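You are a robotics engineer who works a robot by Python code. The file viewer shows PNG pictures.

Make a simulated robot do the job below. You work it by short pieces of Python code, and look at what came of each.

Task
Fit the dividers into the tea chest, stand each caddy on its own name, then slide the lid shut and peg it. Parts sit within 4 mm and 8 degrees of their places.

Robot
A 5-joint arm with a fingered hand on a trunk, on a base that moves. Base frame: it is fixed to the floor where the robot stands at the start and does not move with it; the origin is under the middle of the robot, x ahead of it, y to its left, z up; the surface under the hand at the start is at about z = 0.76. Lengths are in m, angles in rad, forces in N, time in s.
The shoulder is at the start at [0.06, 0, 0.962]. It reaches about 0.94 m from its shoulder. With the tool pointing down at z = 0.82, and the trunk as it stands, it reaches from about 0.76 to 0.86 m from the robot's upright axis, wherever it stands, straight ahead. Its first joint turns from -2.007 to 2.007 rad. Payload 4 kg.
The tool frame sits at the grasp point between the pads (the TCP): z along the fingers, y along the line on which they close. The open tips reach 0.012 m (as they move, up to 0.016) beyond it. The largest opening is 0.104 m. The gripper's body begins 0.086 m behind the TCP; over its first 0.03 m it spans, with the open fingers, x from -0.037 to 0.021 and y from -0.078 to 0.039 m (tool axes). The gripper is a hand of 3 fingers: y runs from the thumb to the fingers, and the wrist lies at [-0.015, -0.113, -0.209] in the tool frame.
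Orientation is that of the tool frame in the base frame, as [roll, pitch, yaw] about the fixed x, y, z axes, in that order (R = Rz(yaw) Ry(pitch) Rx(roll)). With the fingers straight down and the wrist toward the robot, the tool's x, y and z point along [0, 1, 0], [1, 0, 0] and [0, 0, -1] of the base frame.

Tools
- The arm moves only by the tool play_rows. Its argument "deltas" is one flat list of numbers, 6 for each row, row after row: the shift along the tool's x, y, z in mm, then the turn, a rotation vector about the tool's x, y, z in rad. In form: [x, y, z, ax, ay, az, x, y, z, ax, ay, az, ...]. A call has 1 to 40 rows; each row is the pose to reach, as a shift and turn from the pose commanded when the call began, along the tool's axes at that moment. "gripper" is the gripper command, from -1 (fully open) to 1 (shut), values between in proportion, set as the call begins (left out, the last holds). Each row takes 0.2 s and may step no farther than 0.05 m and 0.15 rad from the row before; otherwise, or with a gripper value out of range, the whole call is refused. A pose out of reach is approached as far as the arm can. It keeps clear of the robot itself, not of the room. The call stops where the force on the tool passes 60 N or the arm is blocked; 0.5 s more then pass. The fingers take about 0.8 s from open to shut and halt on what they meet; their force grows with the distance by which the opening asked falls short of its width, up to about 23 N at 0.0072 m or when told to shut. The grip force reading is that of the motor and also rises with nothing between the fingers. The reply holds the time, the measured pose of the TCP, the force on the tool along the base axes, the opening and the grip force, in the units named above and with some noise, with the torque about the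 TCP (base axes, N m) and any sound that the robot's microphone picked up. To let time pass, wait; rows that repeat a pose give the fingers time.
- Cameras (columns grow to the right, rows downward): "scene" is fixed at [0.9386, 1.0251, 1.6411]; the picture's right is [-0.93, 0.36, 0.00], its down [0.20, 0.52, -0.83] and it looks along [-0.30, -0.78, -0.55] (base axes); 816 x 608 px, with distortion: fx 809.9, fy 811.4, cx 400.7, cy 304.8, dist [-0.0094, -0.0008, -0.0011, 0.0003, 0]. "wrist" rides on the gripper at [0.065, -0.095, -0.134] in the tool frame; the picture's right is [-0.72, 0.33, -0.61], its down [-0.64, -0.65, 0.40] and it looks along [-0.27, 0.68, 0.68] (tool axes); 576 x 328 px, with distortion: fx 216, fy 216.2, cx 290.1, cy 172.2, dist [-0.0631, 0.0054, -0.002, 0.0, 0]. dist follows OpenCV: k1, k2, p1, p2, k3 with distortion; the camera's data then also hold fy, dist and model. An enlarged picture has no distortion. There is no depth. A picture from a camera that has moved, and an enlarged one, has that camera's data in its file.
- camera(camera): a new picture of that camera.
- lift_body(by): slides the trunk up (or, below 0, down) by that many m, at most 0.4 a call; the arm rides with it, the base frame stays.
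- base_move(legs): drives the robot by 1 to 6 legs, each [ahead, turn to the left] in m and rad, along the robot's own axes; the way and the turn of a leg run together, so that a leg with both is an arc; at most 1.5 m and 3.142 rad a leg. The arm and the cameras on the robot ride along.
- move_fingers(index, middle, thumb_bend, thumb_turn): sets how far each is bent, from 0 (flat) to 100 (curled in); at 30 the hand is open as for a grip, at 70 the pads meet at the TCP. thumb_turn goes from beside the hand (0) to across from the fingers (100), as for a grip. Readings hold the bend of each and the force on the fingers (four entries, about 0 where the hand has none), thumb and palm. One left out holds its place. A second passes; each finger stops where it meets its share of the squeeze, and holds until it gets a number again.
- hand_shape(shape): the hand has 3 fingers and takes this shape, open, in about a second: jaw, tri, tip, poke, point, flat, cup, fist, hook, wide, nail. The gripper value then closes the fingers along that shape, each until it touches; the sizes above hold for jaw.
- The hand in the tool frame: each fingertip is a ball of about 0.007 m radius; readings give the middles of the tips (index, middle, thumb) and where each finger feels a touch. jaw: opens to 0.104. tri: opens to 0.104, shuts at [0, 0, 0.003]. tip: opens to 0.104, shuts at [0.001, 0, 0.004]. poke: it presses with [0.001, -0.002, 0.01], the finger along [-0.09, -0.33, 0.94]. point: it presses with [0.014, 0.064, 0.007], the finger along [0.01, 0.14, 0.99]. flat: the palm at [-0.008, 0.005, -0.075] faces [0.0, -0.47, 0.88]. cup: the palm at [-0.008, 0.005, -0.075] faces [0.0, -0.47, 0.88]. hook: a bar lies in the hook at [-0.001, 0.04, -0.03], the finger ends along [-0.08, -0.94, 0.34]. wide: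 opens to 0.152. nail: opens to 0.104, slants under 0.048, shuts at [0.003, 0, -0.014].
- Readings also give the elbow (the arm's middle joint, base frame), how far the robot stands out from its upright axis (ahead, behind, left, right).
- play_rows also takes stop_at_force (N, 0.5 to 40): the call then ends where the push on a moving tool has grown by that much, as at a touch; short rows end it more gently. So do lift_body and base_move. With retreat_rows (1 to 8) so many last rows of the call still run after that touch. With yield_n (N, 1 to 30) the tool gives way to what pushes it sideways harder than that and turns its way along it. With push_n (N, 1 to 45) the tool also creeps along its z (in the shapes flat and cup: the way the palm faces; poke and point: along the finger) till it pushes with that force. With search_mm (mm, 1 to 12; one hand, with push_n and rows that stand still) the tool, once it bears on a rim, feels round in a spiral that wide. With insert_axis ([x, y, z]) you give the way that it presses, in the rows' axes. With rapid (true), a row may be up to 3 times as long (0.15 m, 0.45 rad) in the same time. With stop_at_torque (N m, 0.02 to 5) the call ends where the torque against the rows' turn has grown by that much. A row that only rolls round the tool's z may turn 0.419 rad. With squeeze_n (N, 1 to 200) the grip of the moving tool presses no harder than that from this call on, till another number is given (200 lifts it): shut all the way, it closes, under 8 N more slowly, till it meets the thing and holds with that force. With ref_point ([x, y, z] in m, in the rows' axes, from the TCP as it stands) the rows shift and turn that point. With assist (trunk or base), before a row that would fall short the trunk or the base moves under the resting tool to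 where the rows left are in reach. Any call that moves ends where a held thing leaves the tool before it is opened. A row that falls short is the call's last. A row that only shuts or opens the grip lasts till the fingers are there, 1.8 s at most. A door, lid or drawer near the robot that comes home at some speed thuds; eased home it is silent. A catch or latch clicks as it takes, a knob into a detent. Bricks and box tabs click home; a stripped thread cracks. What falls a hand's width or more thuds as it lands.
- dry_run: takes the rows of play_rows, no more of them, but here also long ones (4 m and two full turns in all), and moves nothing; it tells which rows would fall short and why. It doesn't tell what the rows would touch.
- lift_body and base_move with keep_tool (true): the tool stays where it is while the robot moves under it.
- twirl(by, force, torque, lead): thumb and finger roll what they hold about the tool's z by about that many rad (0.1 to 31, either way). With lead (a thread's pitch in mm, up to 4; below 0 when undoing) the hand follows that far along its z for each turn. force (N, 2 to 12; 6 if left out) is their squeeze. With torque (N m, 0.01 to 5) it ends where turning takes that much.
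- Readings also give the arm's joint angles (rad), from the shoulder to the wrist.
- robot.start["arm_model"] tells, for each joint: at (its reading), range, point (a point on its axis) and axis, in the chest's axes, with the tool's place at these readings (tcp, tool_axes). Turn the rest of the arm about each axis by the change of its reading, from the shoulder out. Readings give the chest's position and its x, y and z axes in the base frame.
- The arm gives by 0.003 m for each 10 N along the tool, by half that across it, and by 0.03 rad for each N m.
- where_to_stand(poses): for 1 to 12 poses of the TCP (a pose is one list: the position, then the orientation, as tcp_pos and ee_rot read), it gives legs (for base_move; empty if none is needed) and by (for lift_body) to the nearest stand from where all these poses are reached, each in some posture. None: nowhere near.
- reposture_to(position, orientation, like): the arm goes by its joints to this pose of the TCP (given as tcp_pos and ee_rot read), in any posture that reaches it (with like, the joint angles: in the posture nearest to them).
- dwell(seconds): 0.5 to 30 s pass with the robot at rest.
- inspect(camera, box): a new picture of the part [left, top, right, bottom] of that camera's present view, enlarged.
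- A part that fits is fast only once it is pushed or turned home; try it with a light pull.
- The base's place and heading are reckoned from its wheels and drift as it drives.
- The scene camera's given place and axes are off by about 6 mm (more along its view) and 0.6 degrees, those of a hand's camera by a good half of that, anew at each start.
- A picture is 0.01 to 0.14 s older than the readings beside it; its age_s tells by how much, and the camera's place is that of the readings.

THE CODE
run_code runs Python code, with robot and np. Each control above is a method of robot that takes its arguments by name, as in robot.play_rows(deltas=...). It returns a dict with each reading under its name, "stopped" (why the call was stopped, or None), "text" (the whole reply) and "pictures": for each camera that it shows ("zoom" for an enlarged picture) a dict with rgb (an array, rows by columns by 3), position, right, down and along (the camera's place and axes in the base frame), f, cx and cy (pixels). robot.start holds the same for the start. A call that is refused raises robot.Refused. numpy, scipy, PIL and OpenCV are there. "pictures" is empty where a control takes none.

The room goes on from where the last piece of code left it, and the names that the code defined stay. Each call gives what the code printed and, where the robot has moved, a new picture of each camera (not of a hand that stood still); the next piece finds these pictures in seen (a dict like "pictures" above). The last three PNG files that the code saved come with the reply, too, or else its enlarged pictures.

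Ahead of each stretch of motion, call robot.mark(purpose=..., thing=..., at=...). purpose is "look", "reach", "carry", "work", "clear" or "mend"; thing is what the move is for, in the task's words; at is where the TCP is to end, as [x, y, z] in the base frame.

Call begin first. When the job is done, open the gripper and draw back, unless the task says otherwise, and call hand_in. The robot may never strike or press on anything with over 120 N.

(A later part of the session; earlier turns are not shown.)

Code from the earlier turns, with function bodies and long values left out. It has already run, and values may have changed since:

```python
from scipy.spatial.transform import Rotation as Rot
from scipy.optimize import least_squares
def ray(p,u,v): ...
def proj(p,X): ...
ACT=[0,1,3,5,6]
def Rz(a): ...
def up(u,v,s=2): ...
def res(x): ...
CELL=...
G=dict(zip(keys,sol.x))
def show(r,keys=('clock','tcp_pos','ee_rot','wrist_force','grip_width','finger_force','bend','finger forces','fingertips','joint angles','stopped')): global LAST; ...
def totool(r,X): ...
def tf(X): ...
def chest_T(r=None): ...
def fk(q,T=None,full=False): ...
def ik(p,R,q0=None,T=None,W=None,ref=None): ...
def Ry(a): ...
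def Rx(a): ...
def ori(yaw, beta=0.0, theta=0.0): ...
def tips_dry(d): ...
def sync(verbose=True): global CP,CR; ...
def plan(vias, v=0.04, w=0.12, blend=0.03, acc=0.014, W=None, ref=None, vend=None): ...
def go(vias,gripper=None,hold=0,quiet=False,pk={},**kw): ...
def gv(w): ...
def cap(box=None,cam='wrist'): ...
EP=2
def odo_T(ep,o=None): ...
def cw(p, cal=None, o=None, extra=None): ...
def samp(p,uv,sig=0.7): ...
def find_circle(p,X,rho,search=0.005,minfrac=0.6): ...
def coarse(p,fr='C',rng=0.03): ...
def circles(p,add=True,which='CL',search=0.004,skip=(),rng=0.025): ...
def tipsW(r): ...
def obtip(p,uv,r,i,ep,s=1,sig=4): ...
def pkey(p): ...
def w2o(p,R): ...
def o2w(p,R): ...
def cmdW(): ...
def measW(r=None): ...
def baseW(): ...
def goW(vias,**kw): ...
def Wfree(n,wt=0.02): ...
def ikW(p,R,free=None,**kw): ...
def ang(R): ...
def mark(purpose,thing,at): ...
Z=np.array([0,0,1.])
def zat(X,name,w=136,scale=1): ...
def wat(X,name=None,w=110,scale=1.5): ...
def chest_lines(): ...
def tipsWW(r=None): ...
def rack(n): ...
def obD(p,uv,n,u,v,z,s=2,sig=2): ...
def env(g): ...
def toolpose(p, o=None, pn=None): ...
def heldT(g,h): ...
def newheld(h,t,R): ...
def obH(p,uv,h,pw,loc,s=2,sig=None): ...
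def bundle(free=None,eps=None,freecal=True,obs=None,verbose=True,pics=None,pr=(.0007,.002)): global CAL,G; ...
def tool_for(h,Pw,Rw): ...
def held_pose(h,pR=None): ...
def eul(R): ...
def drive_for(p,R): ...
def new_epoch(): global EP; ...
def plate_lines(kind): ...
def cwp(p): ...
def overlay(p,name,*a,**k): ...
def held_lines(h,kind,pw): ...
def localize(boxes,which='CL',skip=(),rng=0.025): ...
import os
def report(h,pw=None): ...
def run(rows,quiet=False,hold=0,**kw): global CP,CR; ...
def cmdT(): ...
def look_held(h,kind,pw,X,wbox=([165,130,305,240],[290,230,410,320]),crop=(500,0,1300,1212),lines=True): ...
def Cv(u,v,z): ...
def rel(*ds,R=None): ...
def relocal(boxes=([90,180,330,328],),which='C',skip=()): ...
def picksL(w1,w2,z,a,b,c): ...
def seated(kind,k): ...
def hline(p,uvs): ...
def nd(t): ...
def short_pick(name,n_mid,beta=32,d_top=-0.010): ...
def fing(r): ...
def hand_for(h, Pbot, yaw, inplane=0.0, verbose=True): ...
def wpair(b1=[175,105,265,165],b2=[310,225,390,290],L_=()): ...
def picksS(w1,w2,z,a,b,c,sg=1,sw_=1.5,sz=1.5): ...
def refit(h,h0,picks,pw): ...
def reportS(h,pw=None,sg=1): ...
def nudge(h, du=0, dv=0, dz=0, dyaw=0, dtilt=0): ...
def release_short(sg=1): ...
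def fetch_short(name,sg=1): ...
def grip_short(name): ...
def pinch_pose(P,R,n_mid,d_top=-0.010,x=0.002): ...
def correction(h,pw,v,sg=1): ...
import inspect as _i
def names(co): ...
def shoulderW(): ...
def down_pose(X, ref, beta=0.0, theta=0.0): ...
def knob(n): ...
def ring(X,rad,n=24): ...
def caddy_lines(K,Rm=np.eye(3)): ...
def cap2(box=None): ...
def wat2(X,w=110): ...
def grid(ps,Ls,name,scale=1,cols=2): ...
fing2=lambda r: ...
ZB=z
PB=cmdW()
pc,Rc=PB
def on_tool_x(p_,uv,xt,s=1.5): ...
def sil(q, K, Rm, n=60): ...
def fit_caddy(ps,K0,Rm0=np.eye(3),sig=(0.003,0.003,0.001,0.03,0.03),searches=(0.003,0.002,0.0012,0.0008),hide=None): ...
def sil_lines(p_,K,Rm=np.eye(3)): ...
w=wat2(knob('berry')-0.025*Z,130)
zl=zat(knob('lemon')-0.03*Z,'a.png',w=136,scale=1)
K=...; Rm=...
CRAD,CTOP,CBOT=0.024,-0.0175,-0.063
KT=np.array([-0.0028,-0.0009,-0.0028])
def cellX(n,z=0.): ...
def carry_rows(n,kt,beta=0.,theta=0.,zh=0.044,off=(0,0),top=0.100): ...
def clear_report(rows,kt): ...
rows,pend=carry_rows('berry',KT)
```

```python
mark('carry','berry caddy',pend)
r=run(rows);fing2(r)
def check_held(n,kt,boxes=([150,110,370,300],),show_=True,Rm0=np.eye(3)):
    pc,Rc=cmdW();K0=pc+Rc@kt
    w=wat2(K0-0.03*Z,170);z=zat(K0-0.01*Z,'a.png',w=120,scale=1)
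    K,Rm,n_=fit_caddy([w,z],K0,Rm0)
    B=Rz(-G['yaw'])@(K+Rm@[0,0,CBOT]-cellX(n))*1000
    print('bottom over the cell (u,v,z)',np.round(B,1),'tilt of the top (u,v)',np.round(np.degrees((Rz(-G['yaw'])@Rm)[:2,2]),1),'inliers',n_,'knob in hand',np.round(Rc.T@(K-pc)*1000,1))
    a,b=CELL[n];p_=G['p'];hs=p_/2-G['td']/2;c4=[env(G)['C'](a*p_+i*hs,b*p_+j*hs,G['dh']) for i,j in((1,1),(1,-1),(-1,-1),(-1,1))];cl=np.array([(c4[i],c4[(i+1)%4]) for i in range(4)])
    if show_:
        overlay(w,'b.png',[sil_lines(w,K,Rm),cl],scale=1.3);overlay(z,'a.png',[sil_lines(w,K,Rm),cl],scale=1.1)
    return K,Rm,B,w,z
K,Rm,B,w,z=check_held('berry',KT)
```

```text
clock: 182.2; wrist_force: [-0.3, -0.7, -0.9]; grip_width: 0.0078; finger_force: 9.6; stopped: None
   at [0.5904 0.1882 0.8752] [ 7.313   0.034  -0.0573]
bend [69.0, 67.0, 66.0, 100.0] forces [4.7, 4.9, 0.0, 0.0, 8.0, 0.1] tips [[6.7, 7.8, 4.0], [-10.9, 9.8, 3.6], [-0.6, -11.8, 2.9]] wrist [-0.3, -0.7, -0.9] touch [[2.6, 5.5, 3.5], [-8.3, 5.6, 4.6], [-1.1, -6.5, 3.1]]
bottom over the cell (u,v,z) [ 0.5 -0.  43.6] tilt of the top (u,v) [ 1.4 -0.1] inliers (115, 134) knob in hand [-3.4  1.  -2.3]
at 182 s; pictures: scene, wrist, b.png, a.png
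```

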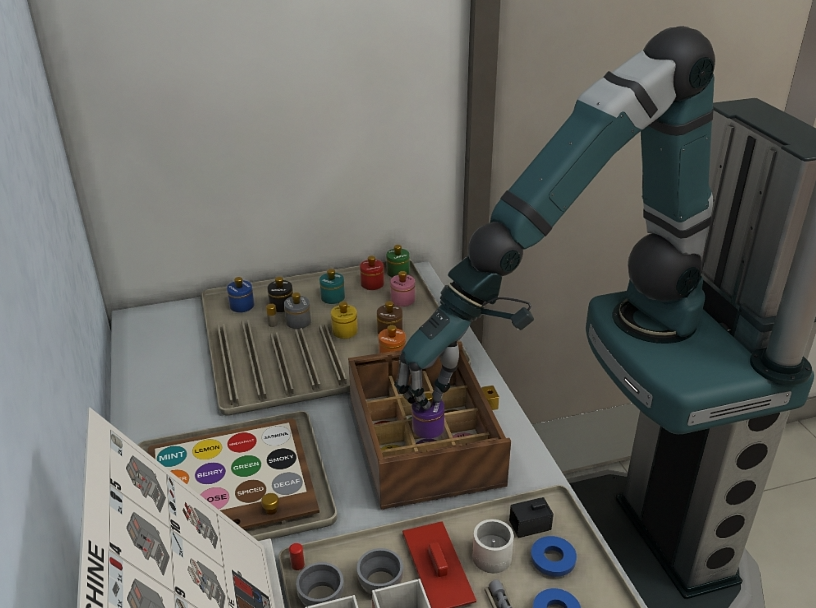

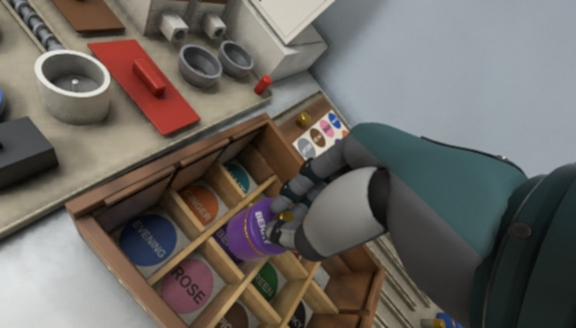

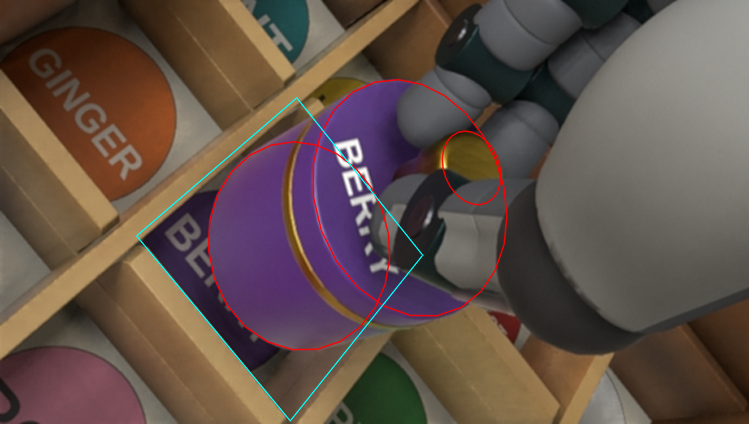

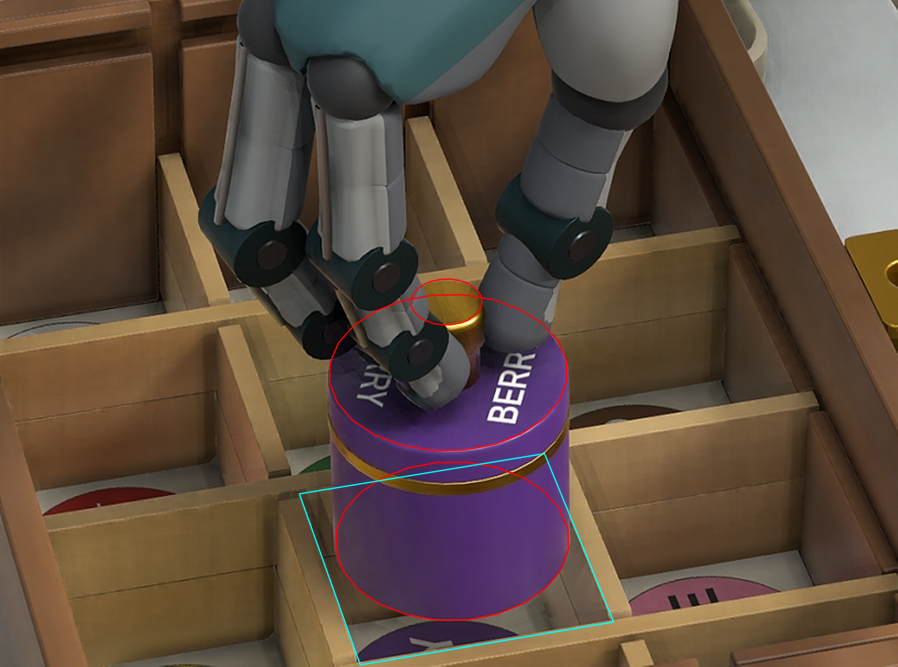

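```python
def tool_ray(p_,pR,uv,s):
    o,d=ray(cw(p_),*up(*uv,s));return pR[1].T@(o-pR[0]),pR[1].T@d/np.linalg.norm(d)
def tri2(a,b):
    A=sum(np.eye(3)-np.outer(d,d) for o,d in(a,b));X=np.linalg.solve(A,sum((np.eye(3)-np.outer(d,d))@o for o,d in(a,b)));return np.round(X*1000,1),round(1000*np.linalg.norm(np.cross(X-a[0],a[1])),1)
PB2=(PB[0]-0.0013*Z,PB[1]);PC2=cmdW();ZC=z
for nm,u1,u2 in [('iPIP',(470,478),(387,277)),('iDIP',(516,577),(419,349)),('mPIP',(440,427),(272,255)),('tIP',(716,568),(583,245))]:
    print(nm,tri2(tool_ray(ZB,PB2,u1,1.5),tool_ray(ZC,PC2,u2,1.1)))
for nm,u2,xt in [('mPIP',(272,255),-0.004),('mDIP',(333,335),-0.005),('iPIP',(387,277),0.013),('iDIP',(419,349),0.012)]:
    o,d=tool_ray(ZC,PC2,u2,1.1);print(nm,np.round((o+d*(xt-o[0])/d[0])*1000,1))
def lower(B,tilt=(0,0),to=-0.5,off=(0,0),f=3):
    pc,Rc=cmdW();d=Cv(off[0]-B[0],off[1]-B[1],0)/1000;d2=d-Cv(tilt[0],tilt[1],0)*np.radians(1)*0.02
    vias=[(pc+d-0.003*Z,Rc),(pc+d2+(to-B[2])/1000*Z,Rc)]
    r=goW(vias,pk=dict(v=0.005,acc=0.004,blend=0.002,W=Wfree(Z,0.002)),stop_at_force=f);fing2(r);return r
r=lower(B,(1.4,0))
z=zat(cellX('berry',0.06),'a.png',w=120,scale=1);overlay(z,'a.png',[sil_lines(z,cellX('berry',-CBOT))],scale=1.1)
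```

```text
iPIP (array([ 16.7,  25.7, -33.6]), np.float64(0.5))
iDIP (array([13.7, 16.9, -9.8]), np.float64(0.4))
mPIP (array([ -4.3,  39.3, -30.1]), np.float64(1.1))
tIP (array([  7.6, -23.4, -15.8]), np.float64(0.8))
mPIP [ -4.   39.4 -28.9]
mDIP [-5.  25.6 -2.6]
iPIP [ 13.   23.6 -29.4]
iDIP [12.  15.9 -7.6]
clock: 184.6; wrist_force: [0.7, 0.4, -0.6]; grip_width: 0.0076; finger_force: 10.0; stopped: None
   at [0.5873 0.1871 0.8333] [7.1411 0.1485 0.    ]
bend [69.0, 68.0, 66.0, 100.0] forces [4.6, 5.1, 0.0, 0.1, 8.4, 0.1] tips [[6.7, 7.8, 4.0], [-10.9, 9.8, 3.6], [0.7, -12.5, 2.0]] wrist [0.7, 0.4, -0.6] touch [[1.5, 4.8, 3.7], [-8.7, 5.6, 4.7], [-1.4, -7.2, 3.2]]
at 185 s; pictures: scene, wrist, a.png
```

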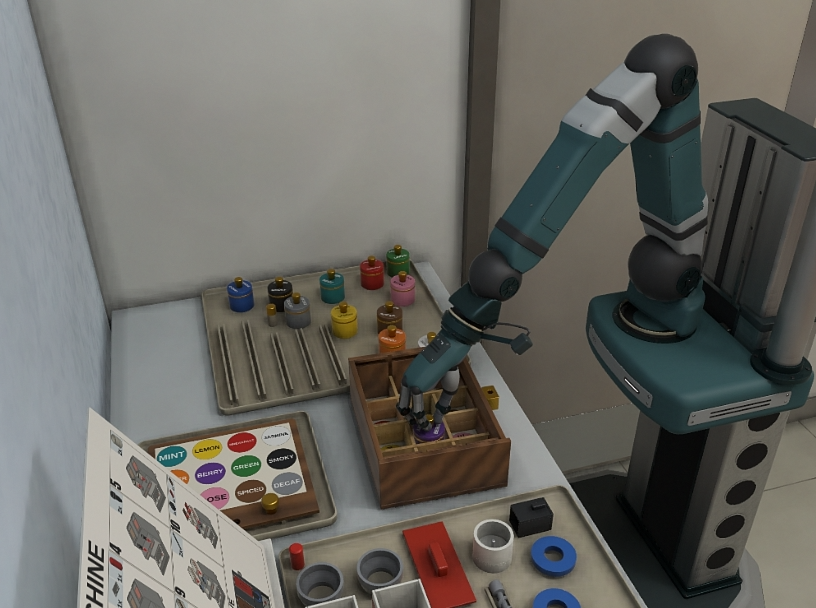

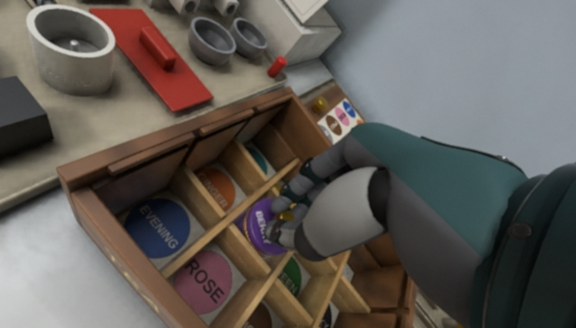

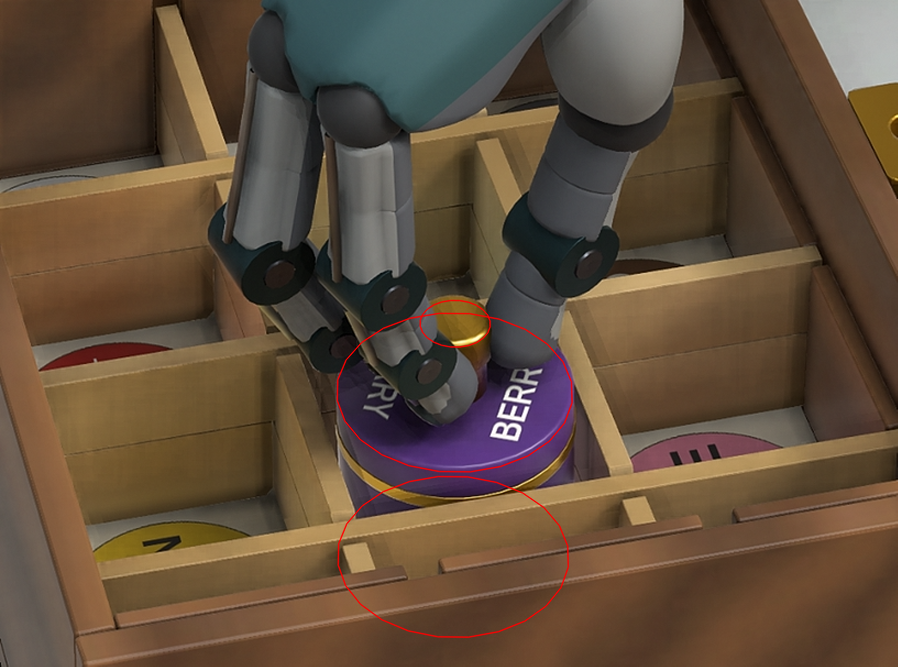

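```python
FING=[[((6.3,8.3,4.0),7),((7,16.8,-9),7),((9.5,25.5,-32),7.7),((10,31,-75),9)],
      [((-10.9,9.8,3.6),7),((-11,25.6,-3),7),((-11.5,39.4,-29.5),7.7),((-11,31,-75),9)],
      [((0,-12.3,2.6),8),((0,-23.5,-16),8.5),((0,-34,-47),11),((0,-25,-85),17)]]
def balls(opn=(0,0)):
    P=[];Rr=[]
    for k,f in enumerate(FING):
        o=opn[0] if k<2 else -opn[1];sh=[o,0.85*o,0.5*o,0]
        for i in range(3):
            for t in np.linspace(0,1,8): P.append((1-t)*(np.array(f[i][0])+[0,sh[i],0])+t*(np.array(f[i+1][0])+[0,sh[i+1],0]));Rr.append((1-t)*f[i][1]+t*f[i+1][1])
        for i in (1,2):
            for sx in (-3,3): P.append(np.array(f[i][0])+[sx,sh[i],0]);Rr.append(f[i][1])
    return np.array(P)/1000,np.array(Rr)/1000
BOX=[((0.0865,-0.123,0),(0.0943,0.123,0.0815)),((-0.0943,-0.123,0),(-0.0865,0.123,0.0695)),((-0.0943,0.1117,0),(0.0943,0.123,0.0815)),((-0.0943,-0.123,0),(0.0943,-0.1117,0.0815))]
def chest_gap(p,R,opn=(0,0)):
    P,Rr=balls(opn);X=(P@R.T+p-env(G)['C'](0,0,0))@Rz(G['yaw']);out=[]
    for lo,hi in BOX: out.append((np.linalg.norm(np.maximum(np.maximum(np.array(lo)-X,X-np.array(hi)),0),axis=1)-Rr).min())
    return np.array(out)*1000
GP=np.array([-0.0028,-0.0003,0.0033])   # the knob's axis at the fingertips' level
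def place_pose(n,beta,theta,dz=0.,off=(0,0),depth=0.0055): return down_pose(cellX(n,-CBOT-depth+dz)+Cv(off[0],off[1],0),GP,beta,theta)
def drop_for(n,beta,theta,off,opn=(0,0),need=0.5):
    p,R,q,e=place_pose(n,beta,theta,0,off)
    for dz in np.arange(0,0.04,0.001):
        if chest_gap(p+dz*Z,R,opn).min()>need: break
    return round(dz*1000),np.round(chest_gap(p,R,opn),1),round(ang(R)[0]-np.degrees(G['yaw']))
for n,(a,b) in CELL.items():
    off=(-0.001*(a>0)+0.001*(a<0),-0.001*np.sign(b)*(abs(b)>1))
    pk_=down_pose(knob(n)-0.0055*Z,GP,0,0)
    print(n,(a,b),'pick q',np.round(pk_[2][ACT],2),round(pk_[3],4))
    for beta in ((0,-8,-12,-16) if a>0 else (0,)):
        print('    beta',beta,[(th,)+drop_for(n,beta,th,off,(0,0) if a>0 else (3,3)) for th in ((-8,-4,0,4,8) if abs(b)>1 else (0,))] if a<=0 else [(th,drop_for(n,beta,th,off)[0]) for th in (-12,-8,-4,0,4,8,12)])
```

```text
mint (1, 1.5) pick q [ 0.67  0.52  1.76  0.22 -0.  ] 0.0
    beta 0 [(-12, 22), (-8, 23), (-4, 24), (0, 25), (4, 26), (8, 27), (12, 27)]
    beta -8 [(-12, 18), (-8, 19), (-4, 20), (0, 21), (4, 22), (8, 23), (12, 23)]
    beta -12 [(-12, 16), (-8, 17), (-4, 18), (0, 19), (4, 20), (8, 21), (12, 21)]
    beta -16 [(-12, 13), (-8, 15), (-4, 16), (0, 17), (4, 18), (8, 18), (12, 19)]
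lemon (1, 0.5) pick q [ 0.49  0.37  1.99  0.13 -0.  ] 0.0
    beta 0 [(-12, 23), (-8, 24), (-4, 24), (0, 25), (4, 26), (8, 26), (12, 26)]
    beta -8 [(-12, 19), (-8, 20), (-4, 20), (0, 21), (4, 22), (8, 22), (12, 22)]
    beta -12 [(-12, 16), (-8, 17), (-4, 18), (0, 19), (4, 19), (8, 20), (12, 20)]
    beta -16 [(-12, 14), (-8, 15), (-4, 16), (0, 16), (4, 17), (8, 17), (12, 17)]
breakfast (1, -0.5) pick q [0.8  0.4  1.95 0.14 0.  ] 0.0
    beta 0 [(-12, 23), (-8, 24), (-4, 24), (0, 25), (4, 25), (8, 25), (12, 24)]
    beta -8 [(-12, 19), (-8, 19), (-4, 20), (0, 20), (4, 21), (8, 20), (12, 19)]
    beta -12 [(-12, 16), (-8, 17), (-4, 18), (0, 18), (4, 18), (8, 18), (12, 16)]
    beta -16 [(-12, 14), (-8, 14), (-4, 15), (0, 15), (4, 15), (8, 14), (12, 11)]
jasmine (1, -1.5) pick q [ 0.32 -0.03  2.55 -0.02 -0.  ] 0.0
    beta 0 [(-12, 23), (-8, 24), (-4, 24), (0, 24), (4, 24), (8, 23), (12, 20)]
    beta -8 [(-12, 19), (-8, 19), (-4, 19), (0, 19), (4, 19), (8, 18), (12, 14)]
    beta -12 [(-12, 16), (-8, 17), (-4, 17), (0, 17), (4, 16), (8, 13), (12, 10)]
    beta -16 [(-12, 13), (-8, 14), (-4, 14), (0, 12), (4, 10), (8, 7), (12, 3)]
ginger (0, 1.5) pick q [ 0.36  0.15  2.33  0.02 -0.  ] 0.0
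    beta 0 [(-8, 20, array([ 41.6,  51.2,  -5.4, 173.1]), 33), (-4, 17, array([ 38.9,  51.6,  -2.5, 173.5]), 28), (0, 0, array([ 37.1,  51.8,   0.9, 173.6]), 22), (4, 0, array([ 36.1,  51.7,   3.6, 173.6]), 16), (8, 0, array([ 35.9,  51.5,   6.2, 173.4]), 10)]
berry (0, 0.5) pick q [ 0.61  0.02  2.49 -0.01 -0.  ] 0.0
    beta 0 [(0, 0, array([ 36.9,  51. ,  54.7, 122.4]), 15)]
green (0, -0.5) pick q [0.92 0.36 2.02 0.12 0.  ] 0.0
    beta 0 [(0, 0, array([ 37.3,  50.7, 114. ,  69.1]), 8)]
smoky (0, -1.5) pick q [ 0.58  0.74  1.37  0.38 -0.  ] 0.0
    beta 0 [(-8, 0, array([ 38.2,  49.6, 163.1,  15.3]), 12), (-4, 0, array([ 37.8,  50.3, 167.9,  12.9]), 6), (0, 0, array([ 38.3,  50.7, 173.1,   9.5]), 0), (4, 0, array([ 39.3,  51. , 178.5,   4.8]), -5), (8, 1, array([ 40.9,  50.9, 179.5,   0.1]), -11)]
evening (-1, 1.5) pick q [ 0.55  1.01  0.88  0.61 -0.  ] 0.0
    beta 0 [(-8, 20, array([ 97.7,  -0.5,  -6. , 171.5]), 36), (-4, 18, array([ 94.8,  -0.1,  -3.3, 171.8]), 30), (0, 2, array([ 92.7,   0.3,  -0. , 172. ]), 25), (4, 1, array([ 91.4,   0.2,   2.9, 172. ]), 19), (8, 1, array([ 91.1,   0.1,   5.3, 171.9]), 13)]
rose (-1, 0.5) pick q [0.76 0.21 2.24 0.05 0.  ] 0.0
    beta 0 [(0, 2, array([ 92.2,  -0.3,  53.9, 121.2]), 17)]
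spiced (-1, -0.5) pick q [ 0.53  0.18  2.28  0.03 -0.  ] 0.0
    beta 0 [(0, 3, array([ 92.5,  -0.6, 113.6,  69.7]), 9)]
decaf (-1, -1.5) pick q [ 0.51  0.6   1.62  0.28 -0.  ] 0.0
    beta 0 [(-8, 4, array([ 93.4,  -1.2, 163. ,  15.4]), 12), (-4, 3, array([ 93.1,  -0.9, 167.8,  13. ]), 7), (0, 2, array([ 93.7,  -0.5, 173. ,   9.5]), 1), (4, 2, array([ 94.7,  -0.2, 178.5,   4.8]), -5), (8, 1, array([ 96. ,   0.4, 179.5,  -0.2]), -11)]
at 185 s; pictures: none, as the robot has not moved
```

```python
def wall_gap(p,R,opn=(6,6)):
    P,Rr=balls(opn);P=np.vstack([P,[[-0.018,0.031,-0.08],[-0.018,0.0,-0.11],[-0.015,-0.113,-0.209]]]);Rr=np.r_[Rr,0.011,0.02,0.05]
    X=np.array([tf(x_) for x_ in P@R.T+p]);return ((X[:,1]+0.337-Rr)*1000).min()
def scene_check(n):
    z=zat(knob(n)-0.03*Z,'a.png',w=100,scale=1);os.remove('a.png')
    K,Rm,n_=fit_caddy([z],knob(n),sig=(0.002,0.002,0.0003,0.001,0.001));print(n,'scene offset',np.round((K-knob(n))*1000,1),n_);return K,n_,z
def let_go(n,width=0.015):
    mark('clear',n+' caddy',cmdW()[0]+0.05*Z);r=run([(CP,CR)],gripper=gv(width),quiet=True);fing2(r);return r
def reach_hover(n,beta=0.,theta=0.,gp=None,depth=0.0048,hov=0.028):
    gp=GP if gp is None else gp
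    pg,Rg,q,e=down_pose(knob(n)-depth*Z,gp,beta,theta);assert e<1e-4,('out of reach',e,q)
    print('wall gap',round(wall_gap(pg,Rg),1),'q',np.round(q[ACT],2))
    pc,Rc=cmdW();X=pc+Rc@gp;zt=max(0.882,X[2]);Xg=pg+Rg@gp
    vias=[(pc+(zt-X[2])*Z,Rc),(pg+(zt-Xg[2])*Z,Rg),(pg+hov*Z,Rg)]
    mark('reach',n+' caddy',pg)
    rows=plan([w2o(*v) for v in vias],W=Wfree(Z,0.002),ref=gp,blend=0.018,vend=0.010)
    r=run(rows,quiet=True);assert not r['stopped'];return pg,Rg
def hover_check(n):
    w=wat2(knob(n)-0.03*Z,130)
    K,Rm,n_=fit_caddy([w],knob(n)+0.0005*Z,sig=(0.002,0.002,0.0005,0.001,0.001));d=(K-knob(n));print(n,'wrist offset',np.round(d*1000,1),n_)
    overlay(w,'c.png',[sil_lines(w,K)],scale=1);return np.r_[d[:2],0],n_
def take(n,pg,Rg,d,squeeze=8,width=0.028):
    r=goW([(pg+d,Rg)],gripper=gv(width),pk=dict(v=0.02,acc=0.010,vend=0.006,W=Wfree(Z,0.002)),quiet=True);assert not r['stopped']
    assert max(r['finger forces'])<1.0,r['finger forces']
    r=run([(CP,CR)],gripper=1,squeeze_n=squeeze,quiet=True);fing2(r);print('width',r['grip_width'])
    pc,Rc=cmdW();tp=np.array(r['fingertips']);return r
def knob_in_hand(r,depth=0.0048):
    tp=np.array(r['fingertips']);Rc=cmdW()[1]
    c=np.array([-0.0030,((tp[0,1]+tp[1,1])/2+tp[2,1])/2+0.0020,0.0033]);return c+Rc.T@Z*(depth+0.0008)
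def bring(n,kt,beta=0.,theta=0.,off=(0,0)):
    rows,pend=carry_rows(n,kt,beta,theta,off=off);mark('carry',n+' caddy',pend)
    r=run(rows,quiet=True);fing2(r);assert not r['stopped']
    return check_held(n,kt)
def fetch(n,beta=0.,theta=0.,off=(0,0),squeeze=8,width=0.028):
    pg,Rg=reach_hover(n,beta,theta);d,n_=hover_check(n)
    assert np.linalg.norm(d)<0.003 and n_[0]>0.5*n_[1],'look first'
    r=take(n,pg,Rg,0.6*d,squeeze,width);f=r['finger forces'];assert 0.004<r['grip_width']<0.013 and min(f[0],f[1],f[4])>1,'grip?'
    kt=knob_in_hand(r);print('kt',np.round(kt*1000,1));return bring(n,kt,beta,theta,off)
for n in ('green','breakfast','mint','smoky','evening','rose'):
    print(n,[(b,t,round(wall_gap(*down_pose(knob(n)-0.005*Z,GP,b,t)[:2]),1)) for b,t in((0,0),(0,4),(0,-6),(-3,-7),(-5,-9))])
K_,n_,z=scene_check('spiced')
```

```text
green [(0, 0, np.float64(-2.8)), (0, 4, np.float64(-5.4)), (0, -6, np.float64(2.7)), (-3, -7, np.float64(4.7)), (-5, -9, np.float64(7.5))]
breakfast [(0, 0, np.float64(28.0)), (0, 4, np.float64(24.7)), (0, -6, np.float64(34.4)), (-3, -7, np.float64(36.4)), (-5, -9, np.float64(39.2))]
mint [(0, 0, np.float64(58.8)), (0, 4, np.float64(54.2)), (0, -6, np.float64(66.2)), (-3, -7, np.float64(68.1)), (-5, -9, np.float64(71.0))]
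smoky [(0, 0, np.float64(60.6)), (0, 4, np.float64(54.4)), (0, -6, np.float64(68.5)), (-3, -7, np.float64(70.3)), (-5, -9, np.float64(73.2))]
evening [(0, 0, np.float64(39.5)), (0, 4, np.float64(33.1)), (0, -6, np.float64(47.9)), (-3, -7, np.float64(49.7)), (-5, -9, np.float64(52.5))]
rose [(0, 0, np.float64(104.0)), (0, 4, np.float64(100.4)), (0, -6, np.float64(110.8)), (-3, -7, np.float64(112.8)), (-5, -9, np.float64(115.7))]
spiced scene offset [ 0.3 -0.1 -0.1] (46, 65)
at 185 s; pictures: 562_zoom.png
```

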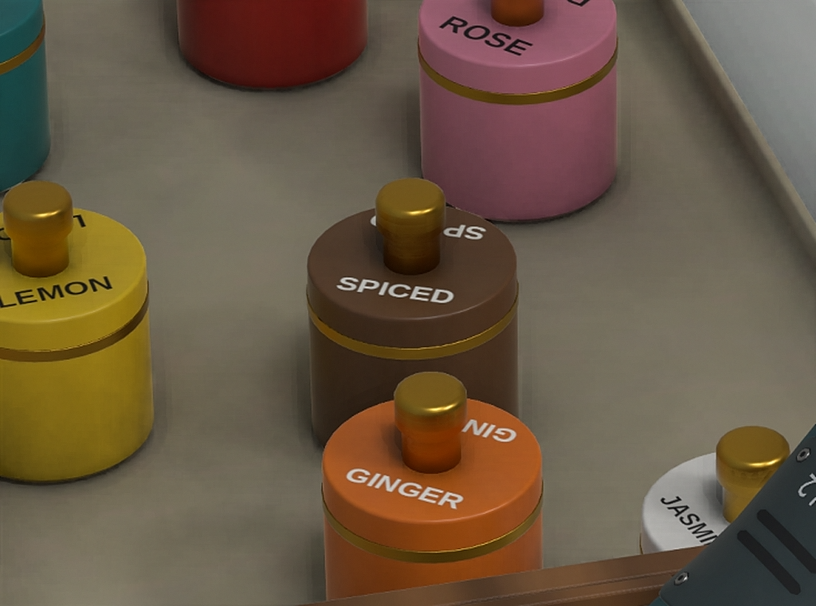

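```python
let_go('berry')
K,Rm,B,w,z=fetch('spiced',off=(0.0005,0))
```

```text
clock: 185.7; stopped: None
bend [65.0, 64.0, 64.0, 100.0] forces [0.1, 0.1, 0.0, 0.0, 0.2, 0.1] tips [[5.6, 13.6, 4.1], [-10.9, 15.2, 3.6], [1.2, -15.2, 3.1]] wrist [0.2, 0.4, -0.4] touch []
wall gap 205.8 q [ 0.53  0.18  2.28  0.04 -0.  ]
clock: 188.7; stopped: None
spiced wrist offset [-0.4 -0.9 -0.3] (64, 75)
clock: 189.9; stopped: None
clock: 191.6; stopped: None
bend [69.0, 69.0, 65.0, 100.0] forces [2.8, 3.2, 0.0, 0.0, 5.5, 0.0] tips [[6.6, 9.0, 4.1], [-10.9, 7.4, 3.6], [0.0, -13.2, 3.3]] wrist [0.5, -0.1, 0.3] touch [[3.4, 5.1, 3.4], [-8.0, 5.0, 4.8], [-0.9, -8.2, 3.7]]
width 0.0073
kt [-3.  -0.5 -2.3]
clock: 195.1; stopped: None
bend [69.0, 69.0, 66.0, 100.0] forces [3.5, 4.2, 0.0, 0.0, 7.5, 0.1] tips [[6.3, 8.4, 3.5], [-11.5, 8.0, 3.8], [-0.2, -12.8, 3.4]] wrist [-0.4, -0.2, 0.5] touch [[3.1, 4.9, 4.5], [-8.2, 4.4, 4.6], [-0.8, -8.2, 3.8]]
bottom over the cell (u,v,z) [-1.1  0.3 42. ] tilt of the top (u,v) [2.1 0.1] inliers (96, 117) knob in hand [-2.7  0.3 -0.3]
at 195 s; pictures: scene, wrist, c.png, b.png, a.png
```

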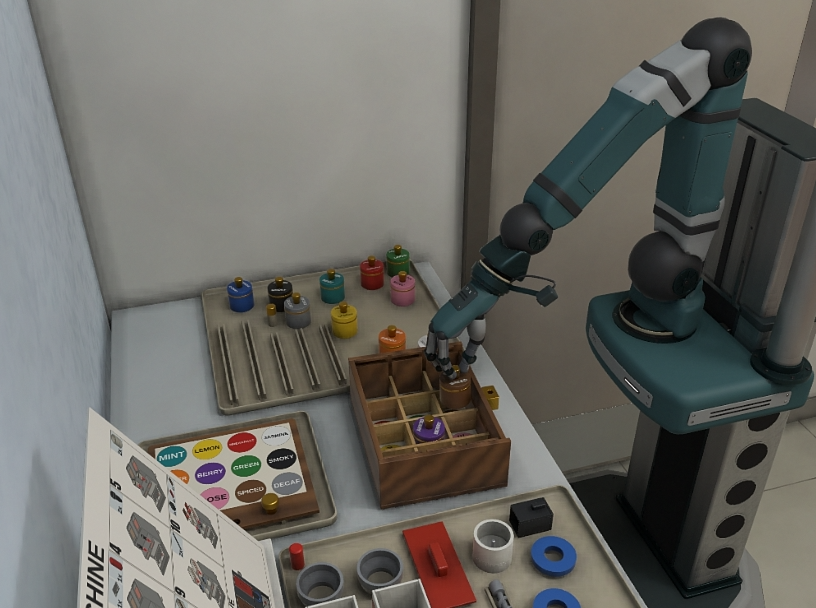

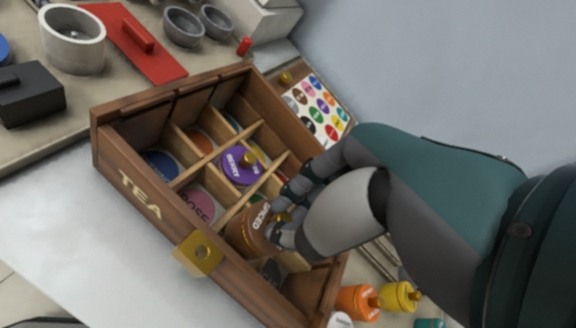

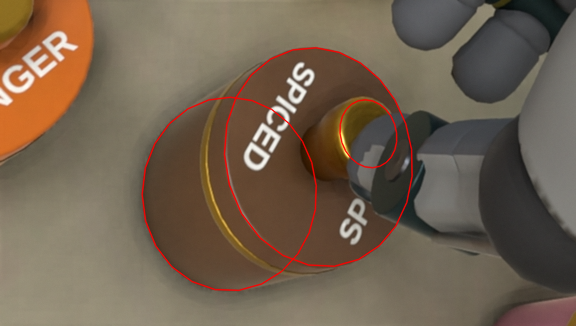

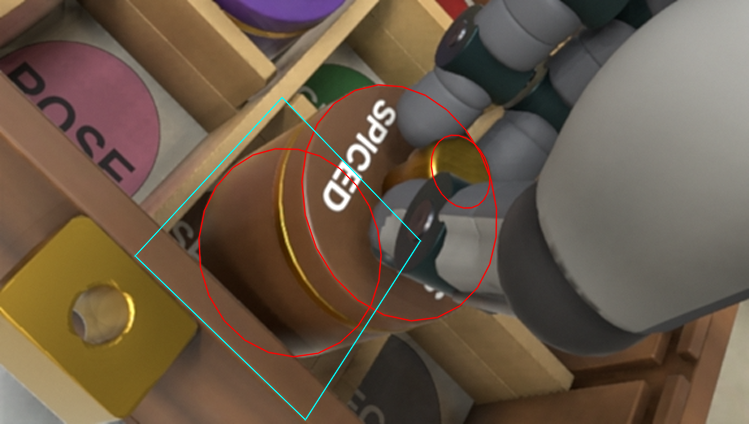

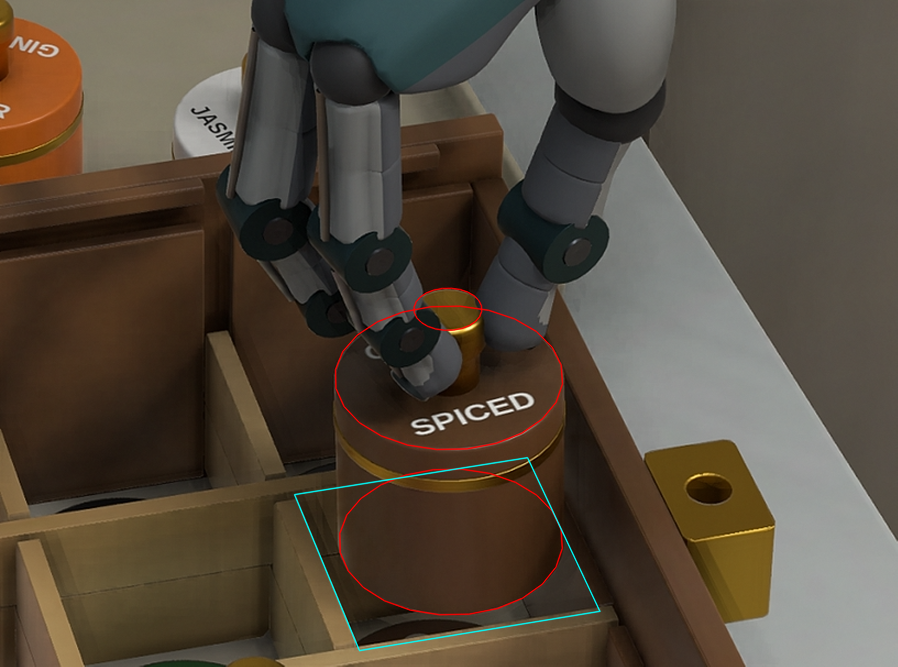

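```python
def set_down(n,B,Rm,off=(0,0),to=-0.5,allow=3.0,f=3):
    z0=cmdW()[0][2];t=np.degrees((Rz(-G['yaw'])@Rm)[:2,2]);r=lower(B,t,to,off,f)
    left=B[2]-(z0-cmdW()[0][2])*1000;print('left above the floor',round(left,1));assert left<allow,'not down'
def reach_hover(n,beta=0.,theta=0.,gp=None,depth=0.0058,hov=0.028):
    gp=GP if gp is None else gp
    pg,Rg,q,e=down_pose(knob(n)-depth*Z,gp,beta,theta);assert e<1e-4,('out of reach',e,q)
    print('wall gap',round(wall_gap(pg,Rg),1),'q',np.round(q[ACT],2))
    pc,Rc=cmdW();X=pc+Rc@gp;zt=max(0.882,X[2]);Xg=pg+Rg@gp
    vias=[(pc+(zt-X[2])*Z,Rc),(pg+(zt-Xg[2])*Z,Rg),(pg+hov*Z,Rg)]
    mark('reach',n+' caddy',pg)
    rows=plan([w2o(*v) for v in vias],W=Wfree(Z,0.002),ref=gp,blend=0.018,vend=0.010)
    r=run(rows,quiet=True);assert not r['stopped'];return pg,Rg
def knob_in_hand(r,depth=0.0058):
    tp=np.array(r['fingertips']);Rc=cmdW()[1]
    c=np.array([-0.0028,((tp[0,1]+tp[1,1])/2+tp[2,1])/2+0.0015,0.0033]);return c+Rc.T@Z*(depth-0.0005)
def pre(n):
    K_,n_,z=scene_check(n);assert np.linalg.norm((K_-knob(n))[:2])<0.003 and n_[0]>25,'moved?'
pre('rose')
set_down('spiced',B,Rm,off=(0.5,0));let_go('spiced')
K,Rm,B,w,z=fetch('rose',off=(0.0005,0))
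```

```text
rose scene offset [ 0.  -0.3 -0. ] (49, 77)
clock: 197.5; wrist_force: [-0.6, -0.6, 1.8]; grip_width: 0.0059; finger_force: 7.8; stopped: None
   at [0.5254 0.1387 0.8346] [ 0.8386 -0.3204  0.1146]
bend [69.0, 69.0, 66.0, 100.0] forces [3.8, 4.7, 0.0, 0.1, 8.1, 0.0] tips [[6.3, 8.4, 3.5], [-11.5, 8.0, 3.8], [-0.2, -12.8, 3.4]] wrist [-0.6, -0.6, 1.8] touch [[2.8, 5.6, 4.4], [-8.0, 4.5, 4.9], [-1.3, -7.8, 3.2]]
left above the floor -0.5
clock: 198.7; stopped: None
bend [64.0, 64.0, 65.0, 100.0] forces [0.1, 0.1, 0.1, 0.0, 0.2, 0.0] tips [[5.5, 14.9, 4.3], [-11.6, 14.4, 4.4], [-0.2, -16.0, 2.8]] wrist [-0.7, -0.2, 0.3] touch []
wall gap 104.0 q [ 0.76  0.21  2.24  0.04 -0.  ]
clock: 201.9; stopped: None
rose wrist offset [ 0.6 -1.9  0.5] (69, 78)
clock: 203.0; stopped: None
clock: 204.3; stopped: None
bend [70.0, 67.0, 65.0, 100.0] forces [1.5, 2.0, 0.1, 0.0, 2.6, 0.1] tips [[6.1, 7.5, 3.4], [-11.6, 11.4, 4.1], [-0.3, -14.9, 3.0]] wrist [-0.7, 0.3, -0.4] touch [[1.1, 4.0, 5.4], [-8.2, 6.4, 5.0], [-2.5, -8.6, 4.0]]
width 0.0084
kt [-2.8 -1.2 -2. ]
clock: 208.5; stopped: None
bend [70.0, 67.0, 66.0, 100.0] forces [3.4, 5.2, 0.0, 0.1, 6.6, 0.0] tips [[6.6, 6.2, 3.9], [-11.4, 10.2, 6.0], [0.2, -13.4, 3.1]] wrist [0.0, -0.4, -0.1] touch [[2.6, 2.7, 4.3], [-7.5, 6.1, 4.7], [-1.9, -8.1, 4.0]]
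bottom over the cell (u,v,z) [ 0.2 -1.2 45.5] tilt of the top (u,v) [ 2.  -0.8] inliers (105, 123) knob in hand [-5.4 -0.  -3.4]
at 209 s; pictures: scene, wrist, c.png, b.png, a.png
```

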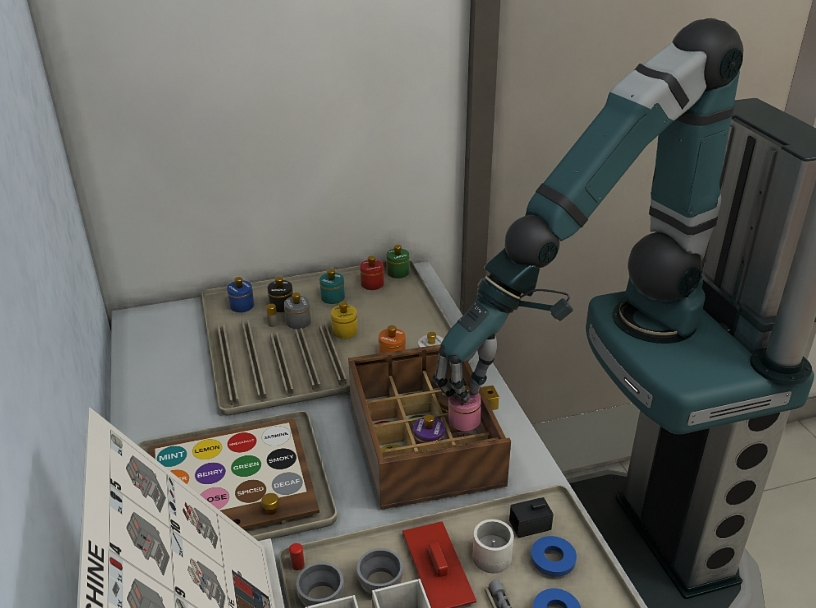

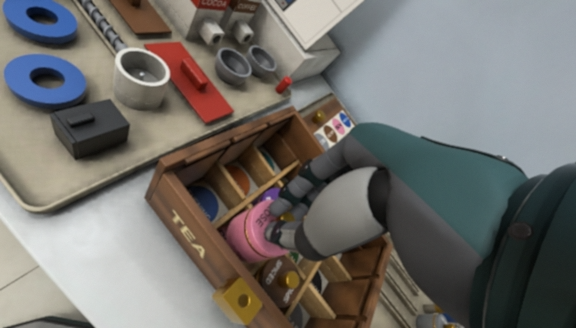

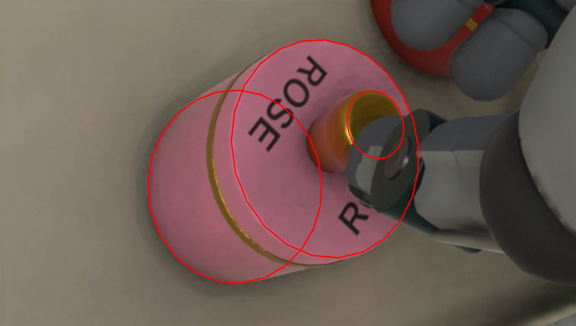

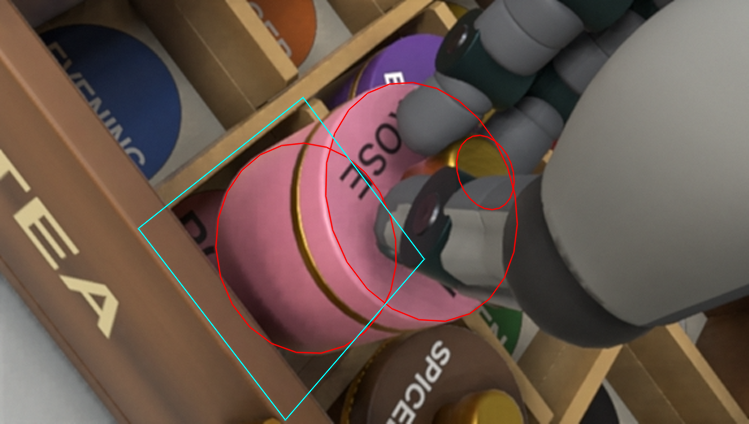

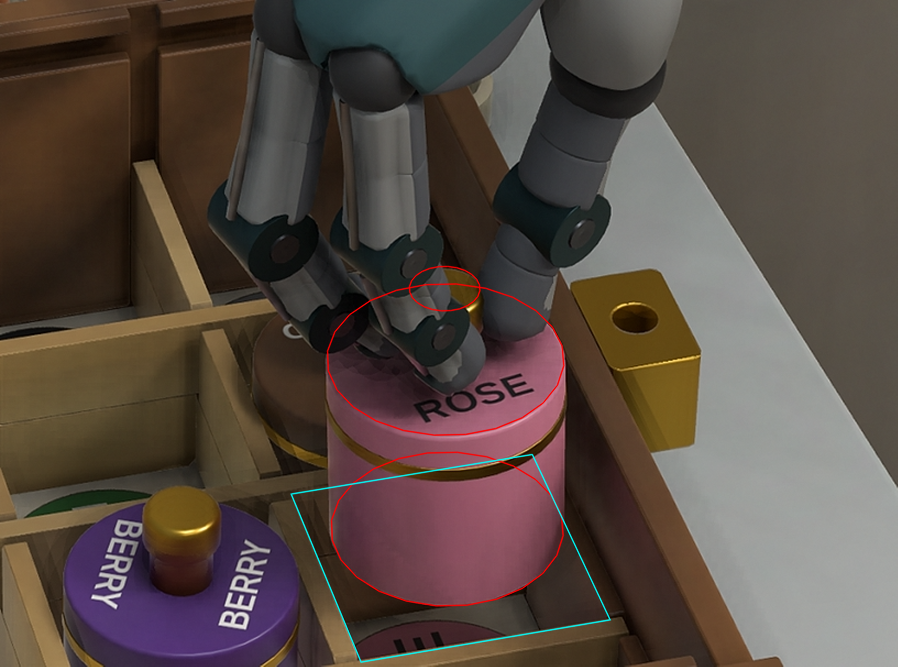

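```python
pre('decaf')
set_down('rose',B,Rm,off=(0.5,0));let_go('rose')
K,Rm,B,w,z=fetch('decaf',off=(0.0005,0.0003),squeeze=9)
```

```text
decaf scene offset [ 0.1 -0.2  0.1] (67, 74)
clock: 211.4; wrist_force: [-0.2, 0.3, 0.7]; grip_width: 0.0056; finger_force: 7.4; stopped: stopped in row 10: the force on the tool changed by as much as was asked; the commanded pose now lies on the row's line, as far along as the tool got
   at [0.5328 0.1944 0.8331] [ 9.3184 -0.0913  0.1146]
    ["stopped in row 10: the force on the tool changed by as much as was asked; the commanded pose now lies on the row's line, as far along as the tool got"]
cmd [0.54   0.1968 0.8324] [3.1416 0.     1.7437] meas [0.5398, 0.1955, 0.8331] [3.14, -0.002, 1.741]
bend [70.0, 67.0, 66.0, 100.0] forces [3.7, 5.7, 0.1, 0.0, 7.2, 0.0] tips [[6.6, 6.2, 3.9], [-11.0, 10.2, 3.2], [0.2, -13.4, 3.1]] wrist [-0.2, 0.3, 0.7] touch [[1.4, 3.2, 3.9], [-8.8, 5.4, 5.0], [-1.9, -8.3, 4.2]]
left above the floor 0.7
clock: 212.4; stopped: None
bend [65.0, 64.0, 64.0, 100.0] forces [0.0, 0.0, 0.0, 0.0, 0.0, 0.0] tips [[6.1, 12.4, 4.1], [-11.3, 14.9, 3.6], [0.2, -16.0, 3.1]] wrist [-0.4, 0.9, -0.1] touch []
wall gap 127.7 q [ 0.51  0.6   1.62  0.28 -0.  ]
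clock: 216.0; stopped: None
decaf wrist offset [ 0.1 -2.1  0.2] (68, 77)
clock: 217.1; stopped: None
clock: 218.4; stopped: None
bend [68.0, 66.0, 66.0, 100.0] forces [1.1, 0.2, 0.1, 0.0, 0.8, 0.0] tips [[6.0, 9.4, 4.3], [-11.1, 12.6, 3.7], [0.2, -14.1, 3.6]] wrist [1.4, 0.3, 0.4] touch [[3.2, 5.2, 5.0], None, [-0.7, -6.7, 4.1]]
width 0.0083
Traceback (most recent call last):
  File "code118", line 3, in <module>
    K,Rm,B,w,z=fetch('decaf',off=(0.0005,0.0003),squeeze=9)
               ~~~~~^^^^^^^^^^^^^^^^^^^^^^^^^^^^^^^^^^^^^^^
  File "code115", line 37, in fetch
    r=take(n,pg,Rg,0.6*d,squeeze,width);f=r['finger forces'];assert 0.004<r['grip_width']<0.013 and min(f[0],f[1],f[4])>1,'grip?'
                                                                    ^^^^^^^^^^^^^^^^^^^^^^^^^^^^^^^^^^^^^^^^^^^^^^^^^^^^^
AssertionError: grip?
at 218 s; pictures: scene, wrist, c.png
```

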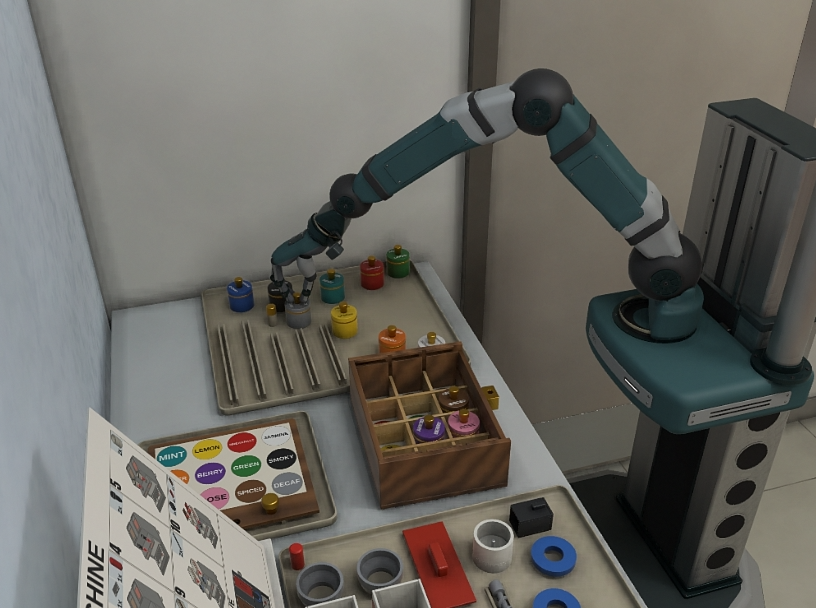

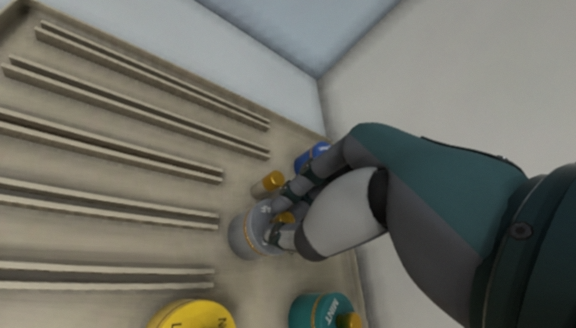

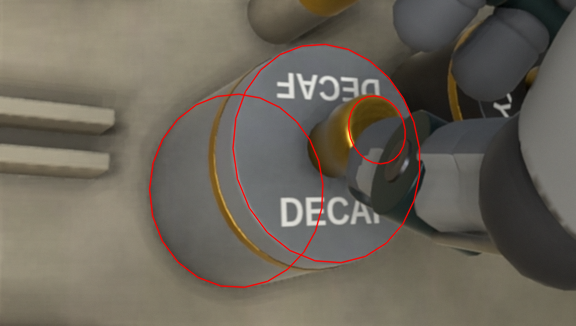

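```python
def firm(r,need=2.0):
    for _ in range(2):
        f=r['finger forces']
        if min(f[0],f[1])>need*0.5 and f[4]>need: break
        r=run([(CP,CR)],hold=1,quiet=True);fing2(r)
    f=r['finger forces'];assert 0.004<r['grip_width']<0.013 and min(f[0],f[1])>need*0.5 and f[4]>need,'grip?';return r
def fetch(n,beta=0.,theta=0.,off=(0,0),squeeze=10,width=0.026):
    pg,Rg=reach_hover(n,beta,theta);d,n_=hover_check(n)
    assert np.linalg.norm(d)<0.0035 and n_[0]>0.5*n_[1],'look first'
    r=firm(take(n,pg,Rg,0.7*d,squeeze,width))
    kt=knob_in_hand(r);print('kt',np.round(kt*1000,1));return bring(n,kt,beta,theta,off)
r=firm(LAST);kt=knob_in_hand(r)
K,Rm,B,w,z=bring('decaf',kt,off=(0.0005,0.0003))
```

```text
clock: 219.1; stopped: None
bend [70.0, 66.0, 66.0, 100.0] forces [3.0, 3.8, 0.0, 0.0, 4.8, 0.0] tips [[5.4, 7.8, 3.5], [-11.1, 12.6, 3.7], [0.2, -11.9, 3.1]] wrist [0.0, -1.3, 0.5] touch [[2.2, 4.5, 3.4], [-8.1, 7.9, 3.0], [-0.8, -6.6, 2.9]]
clock: 223.0; stopped: None
bend [70.0, 70.0, 66.0, 100.0] forces [3.3, 11.2, 0.0, 0.0, 7.0, 0.1] tips [[5.8, 6.8, 3.5], [-10.6, 8.4, 1.6], [1.9, -12.1, 3.0]] wrist [0.4, 7.7, 4.0] touch [[3.4, 5.2, 2.8], [-12.9, 4.6, 8.0], [0.2, -7.7, 3.4]]
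bottom over the cell (u,v,z) [ 3.2  2.  45.2] tilt of the top (u,v) [-4.   1.7] inliers (67, 126) knob in hand [ 0.8 -1.  -3. ]
at 223 s; pictures: scene, wrist, b.png, a.png
```

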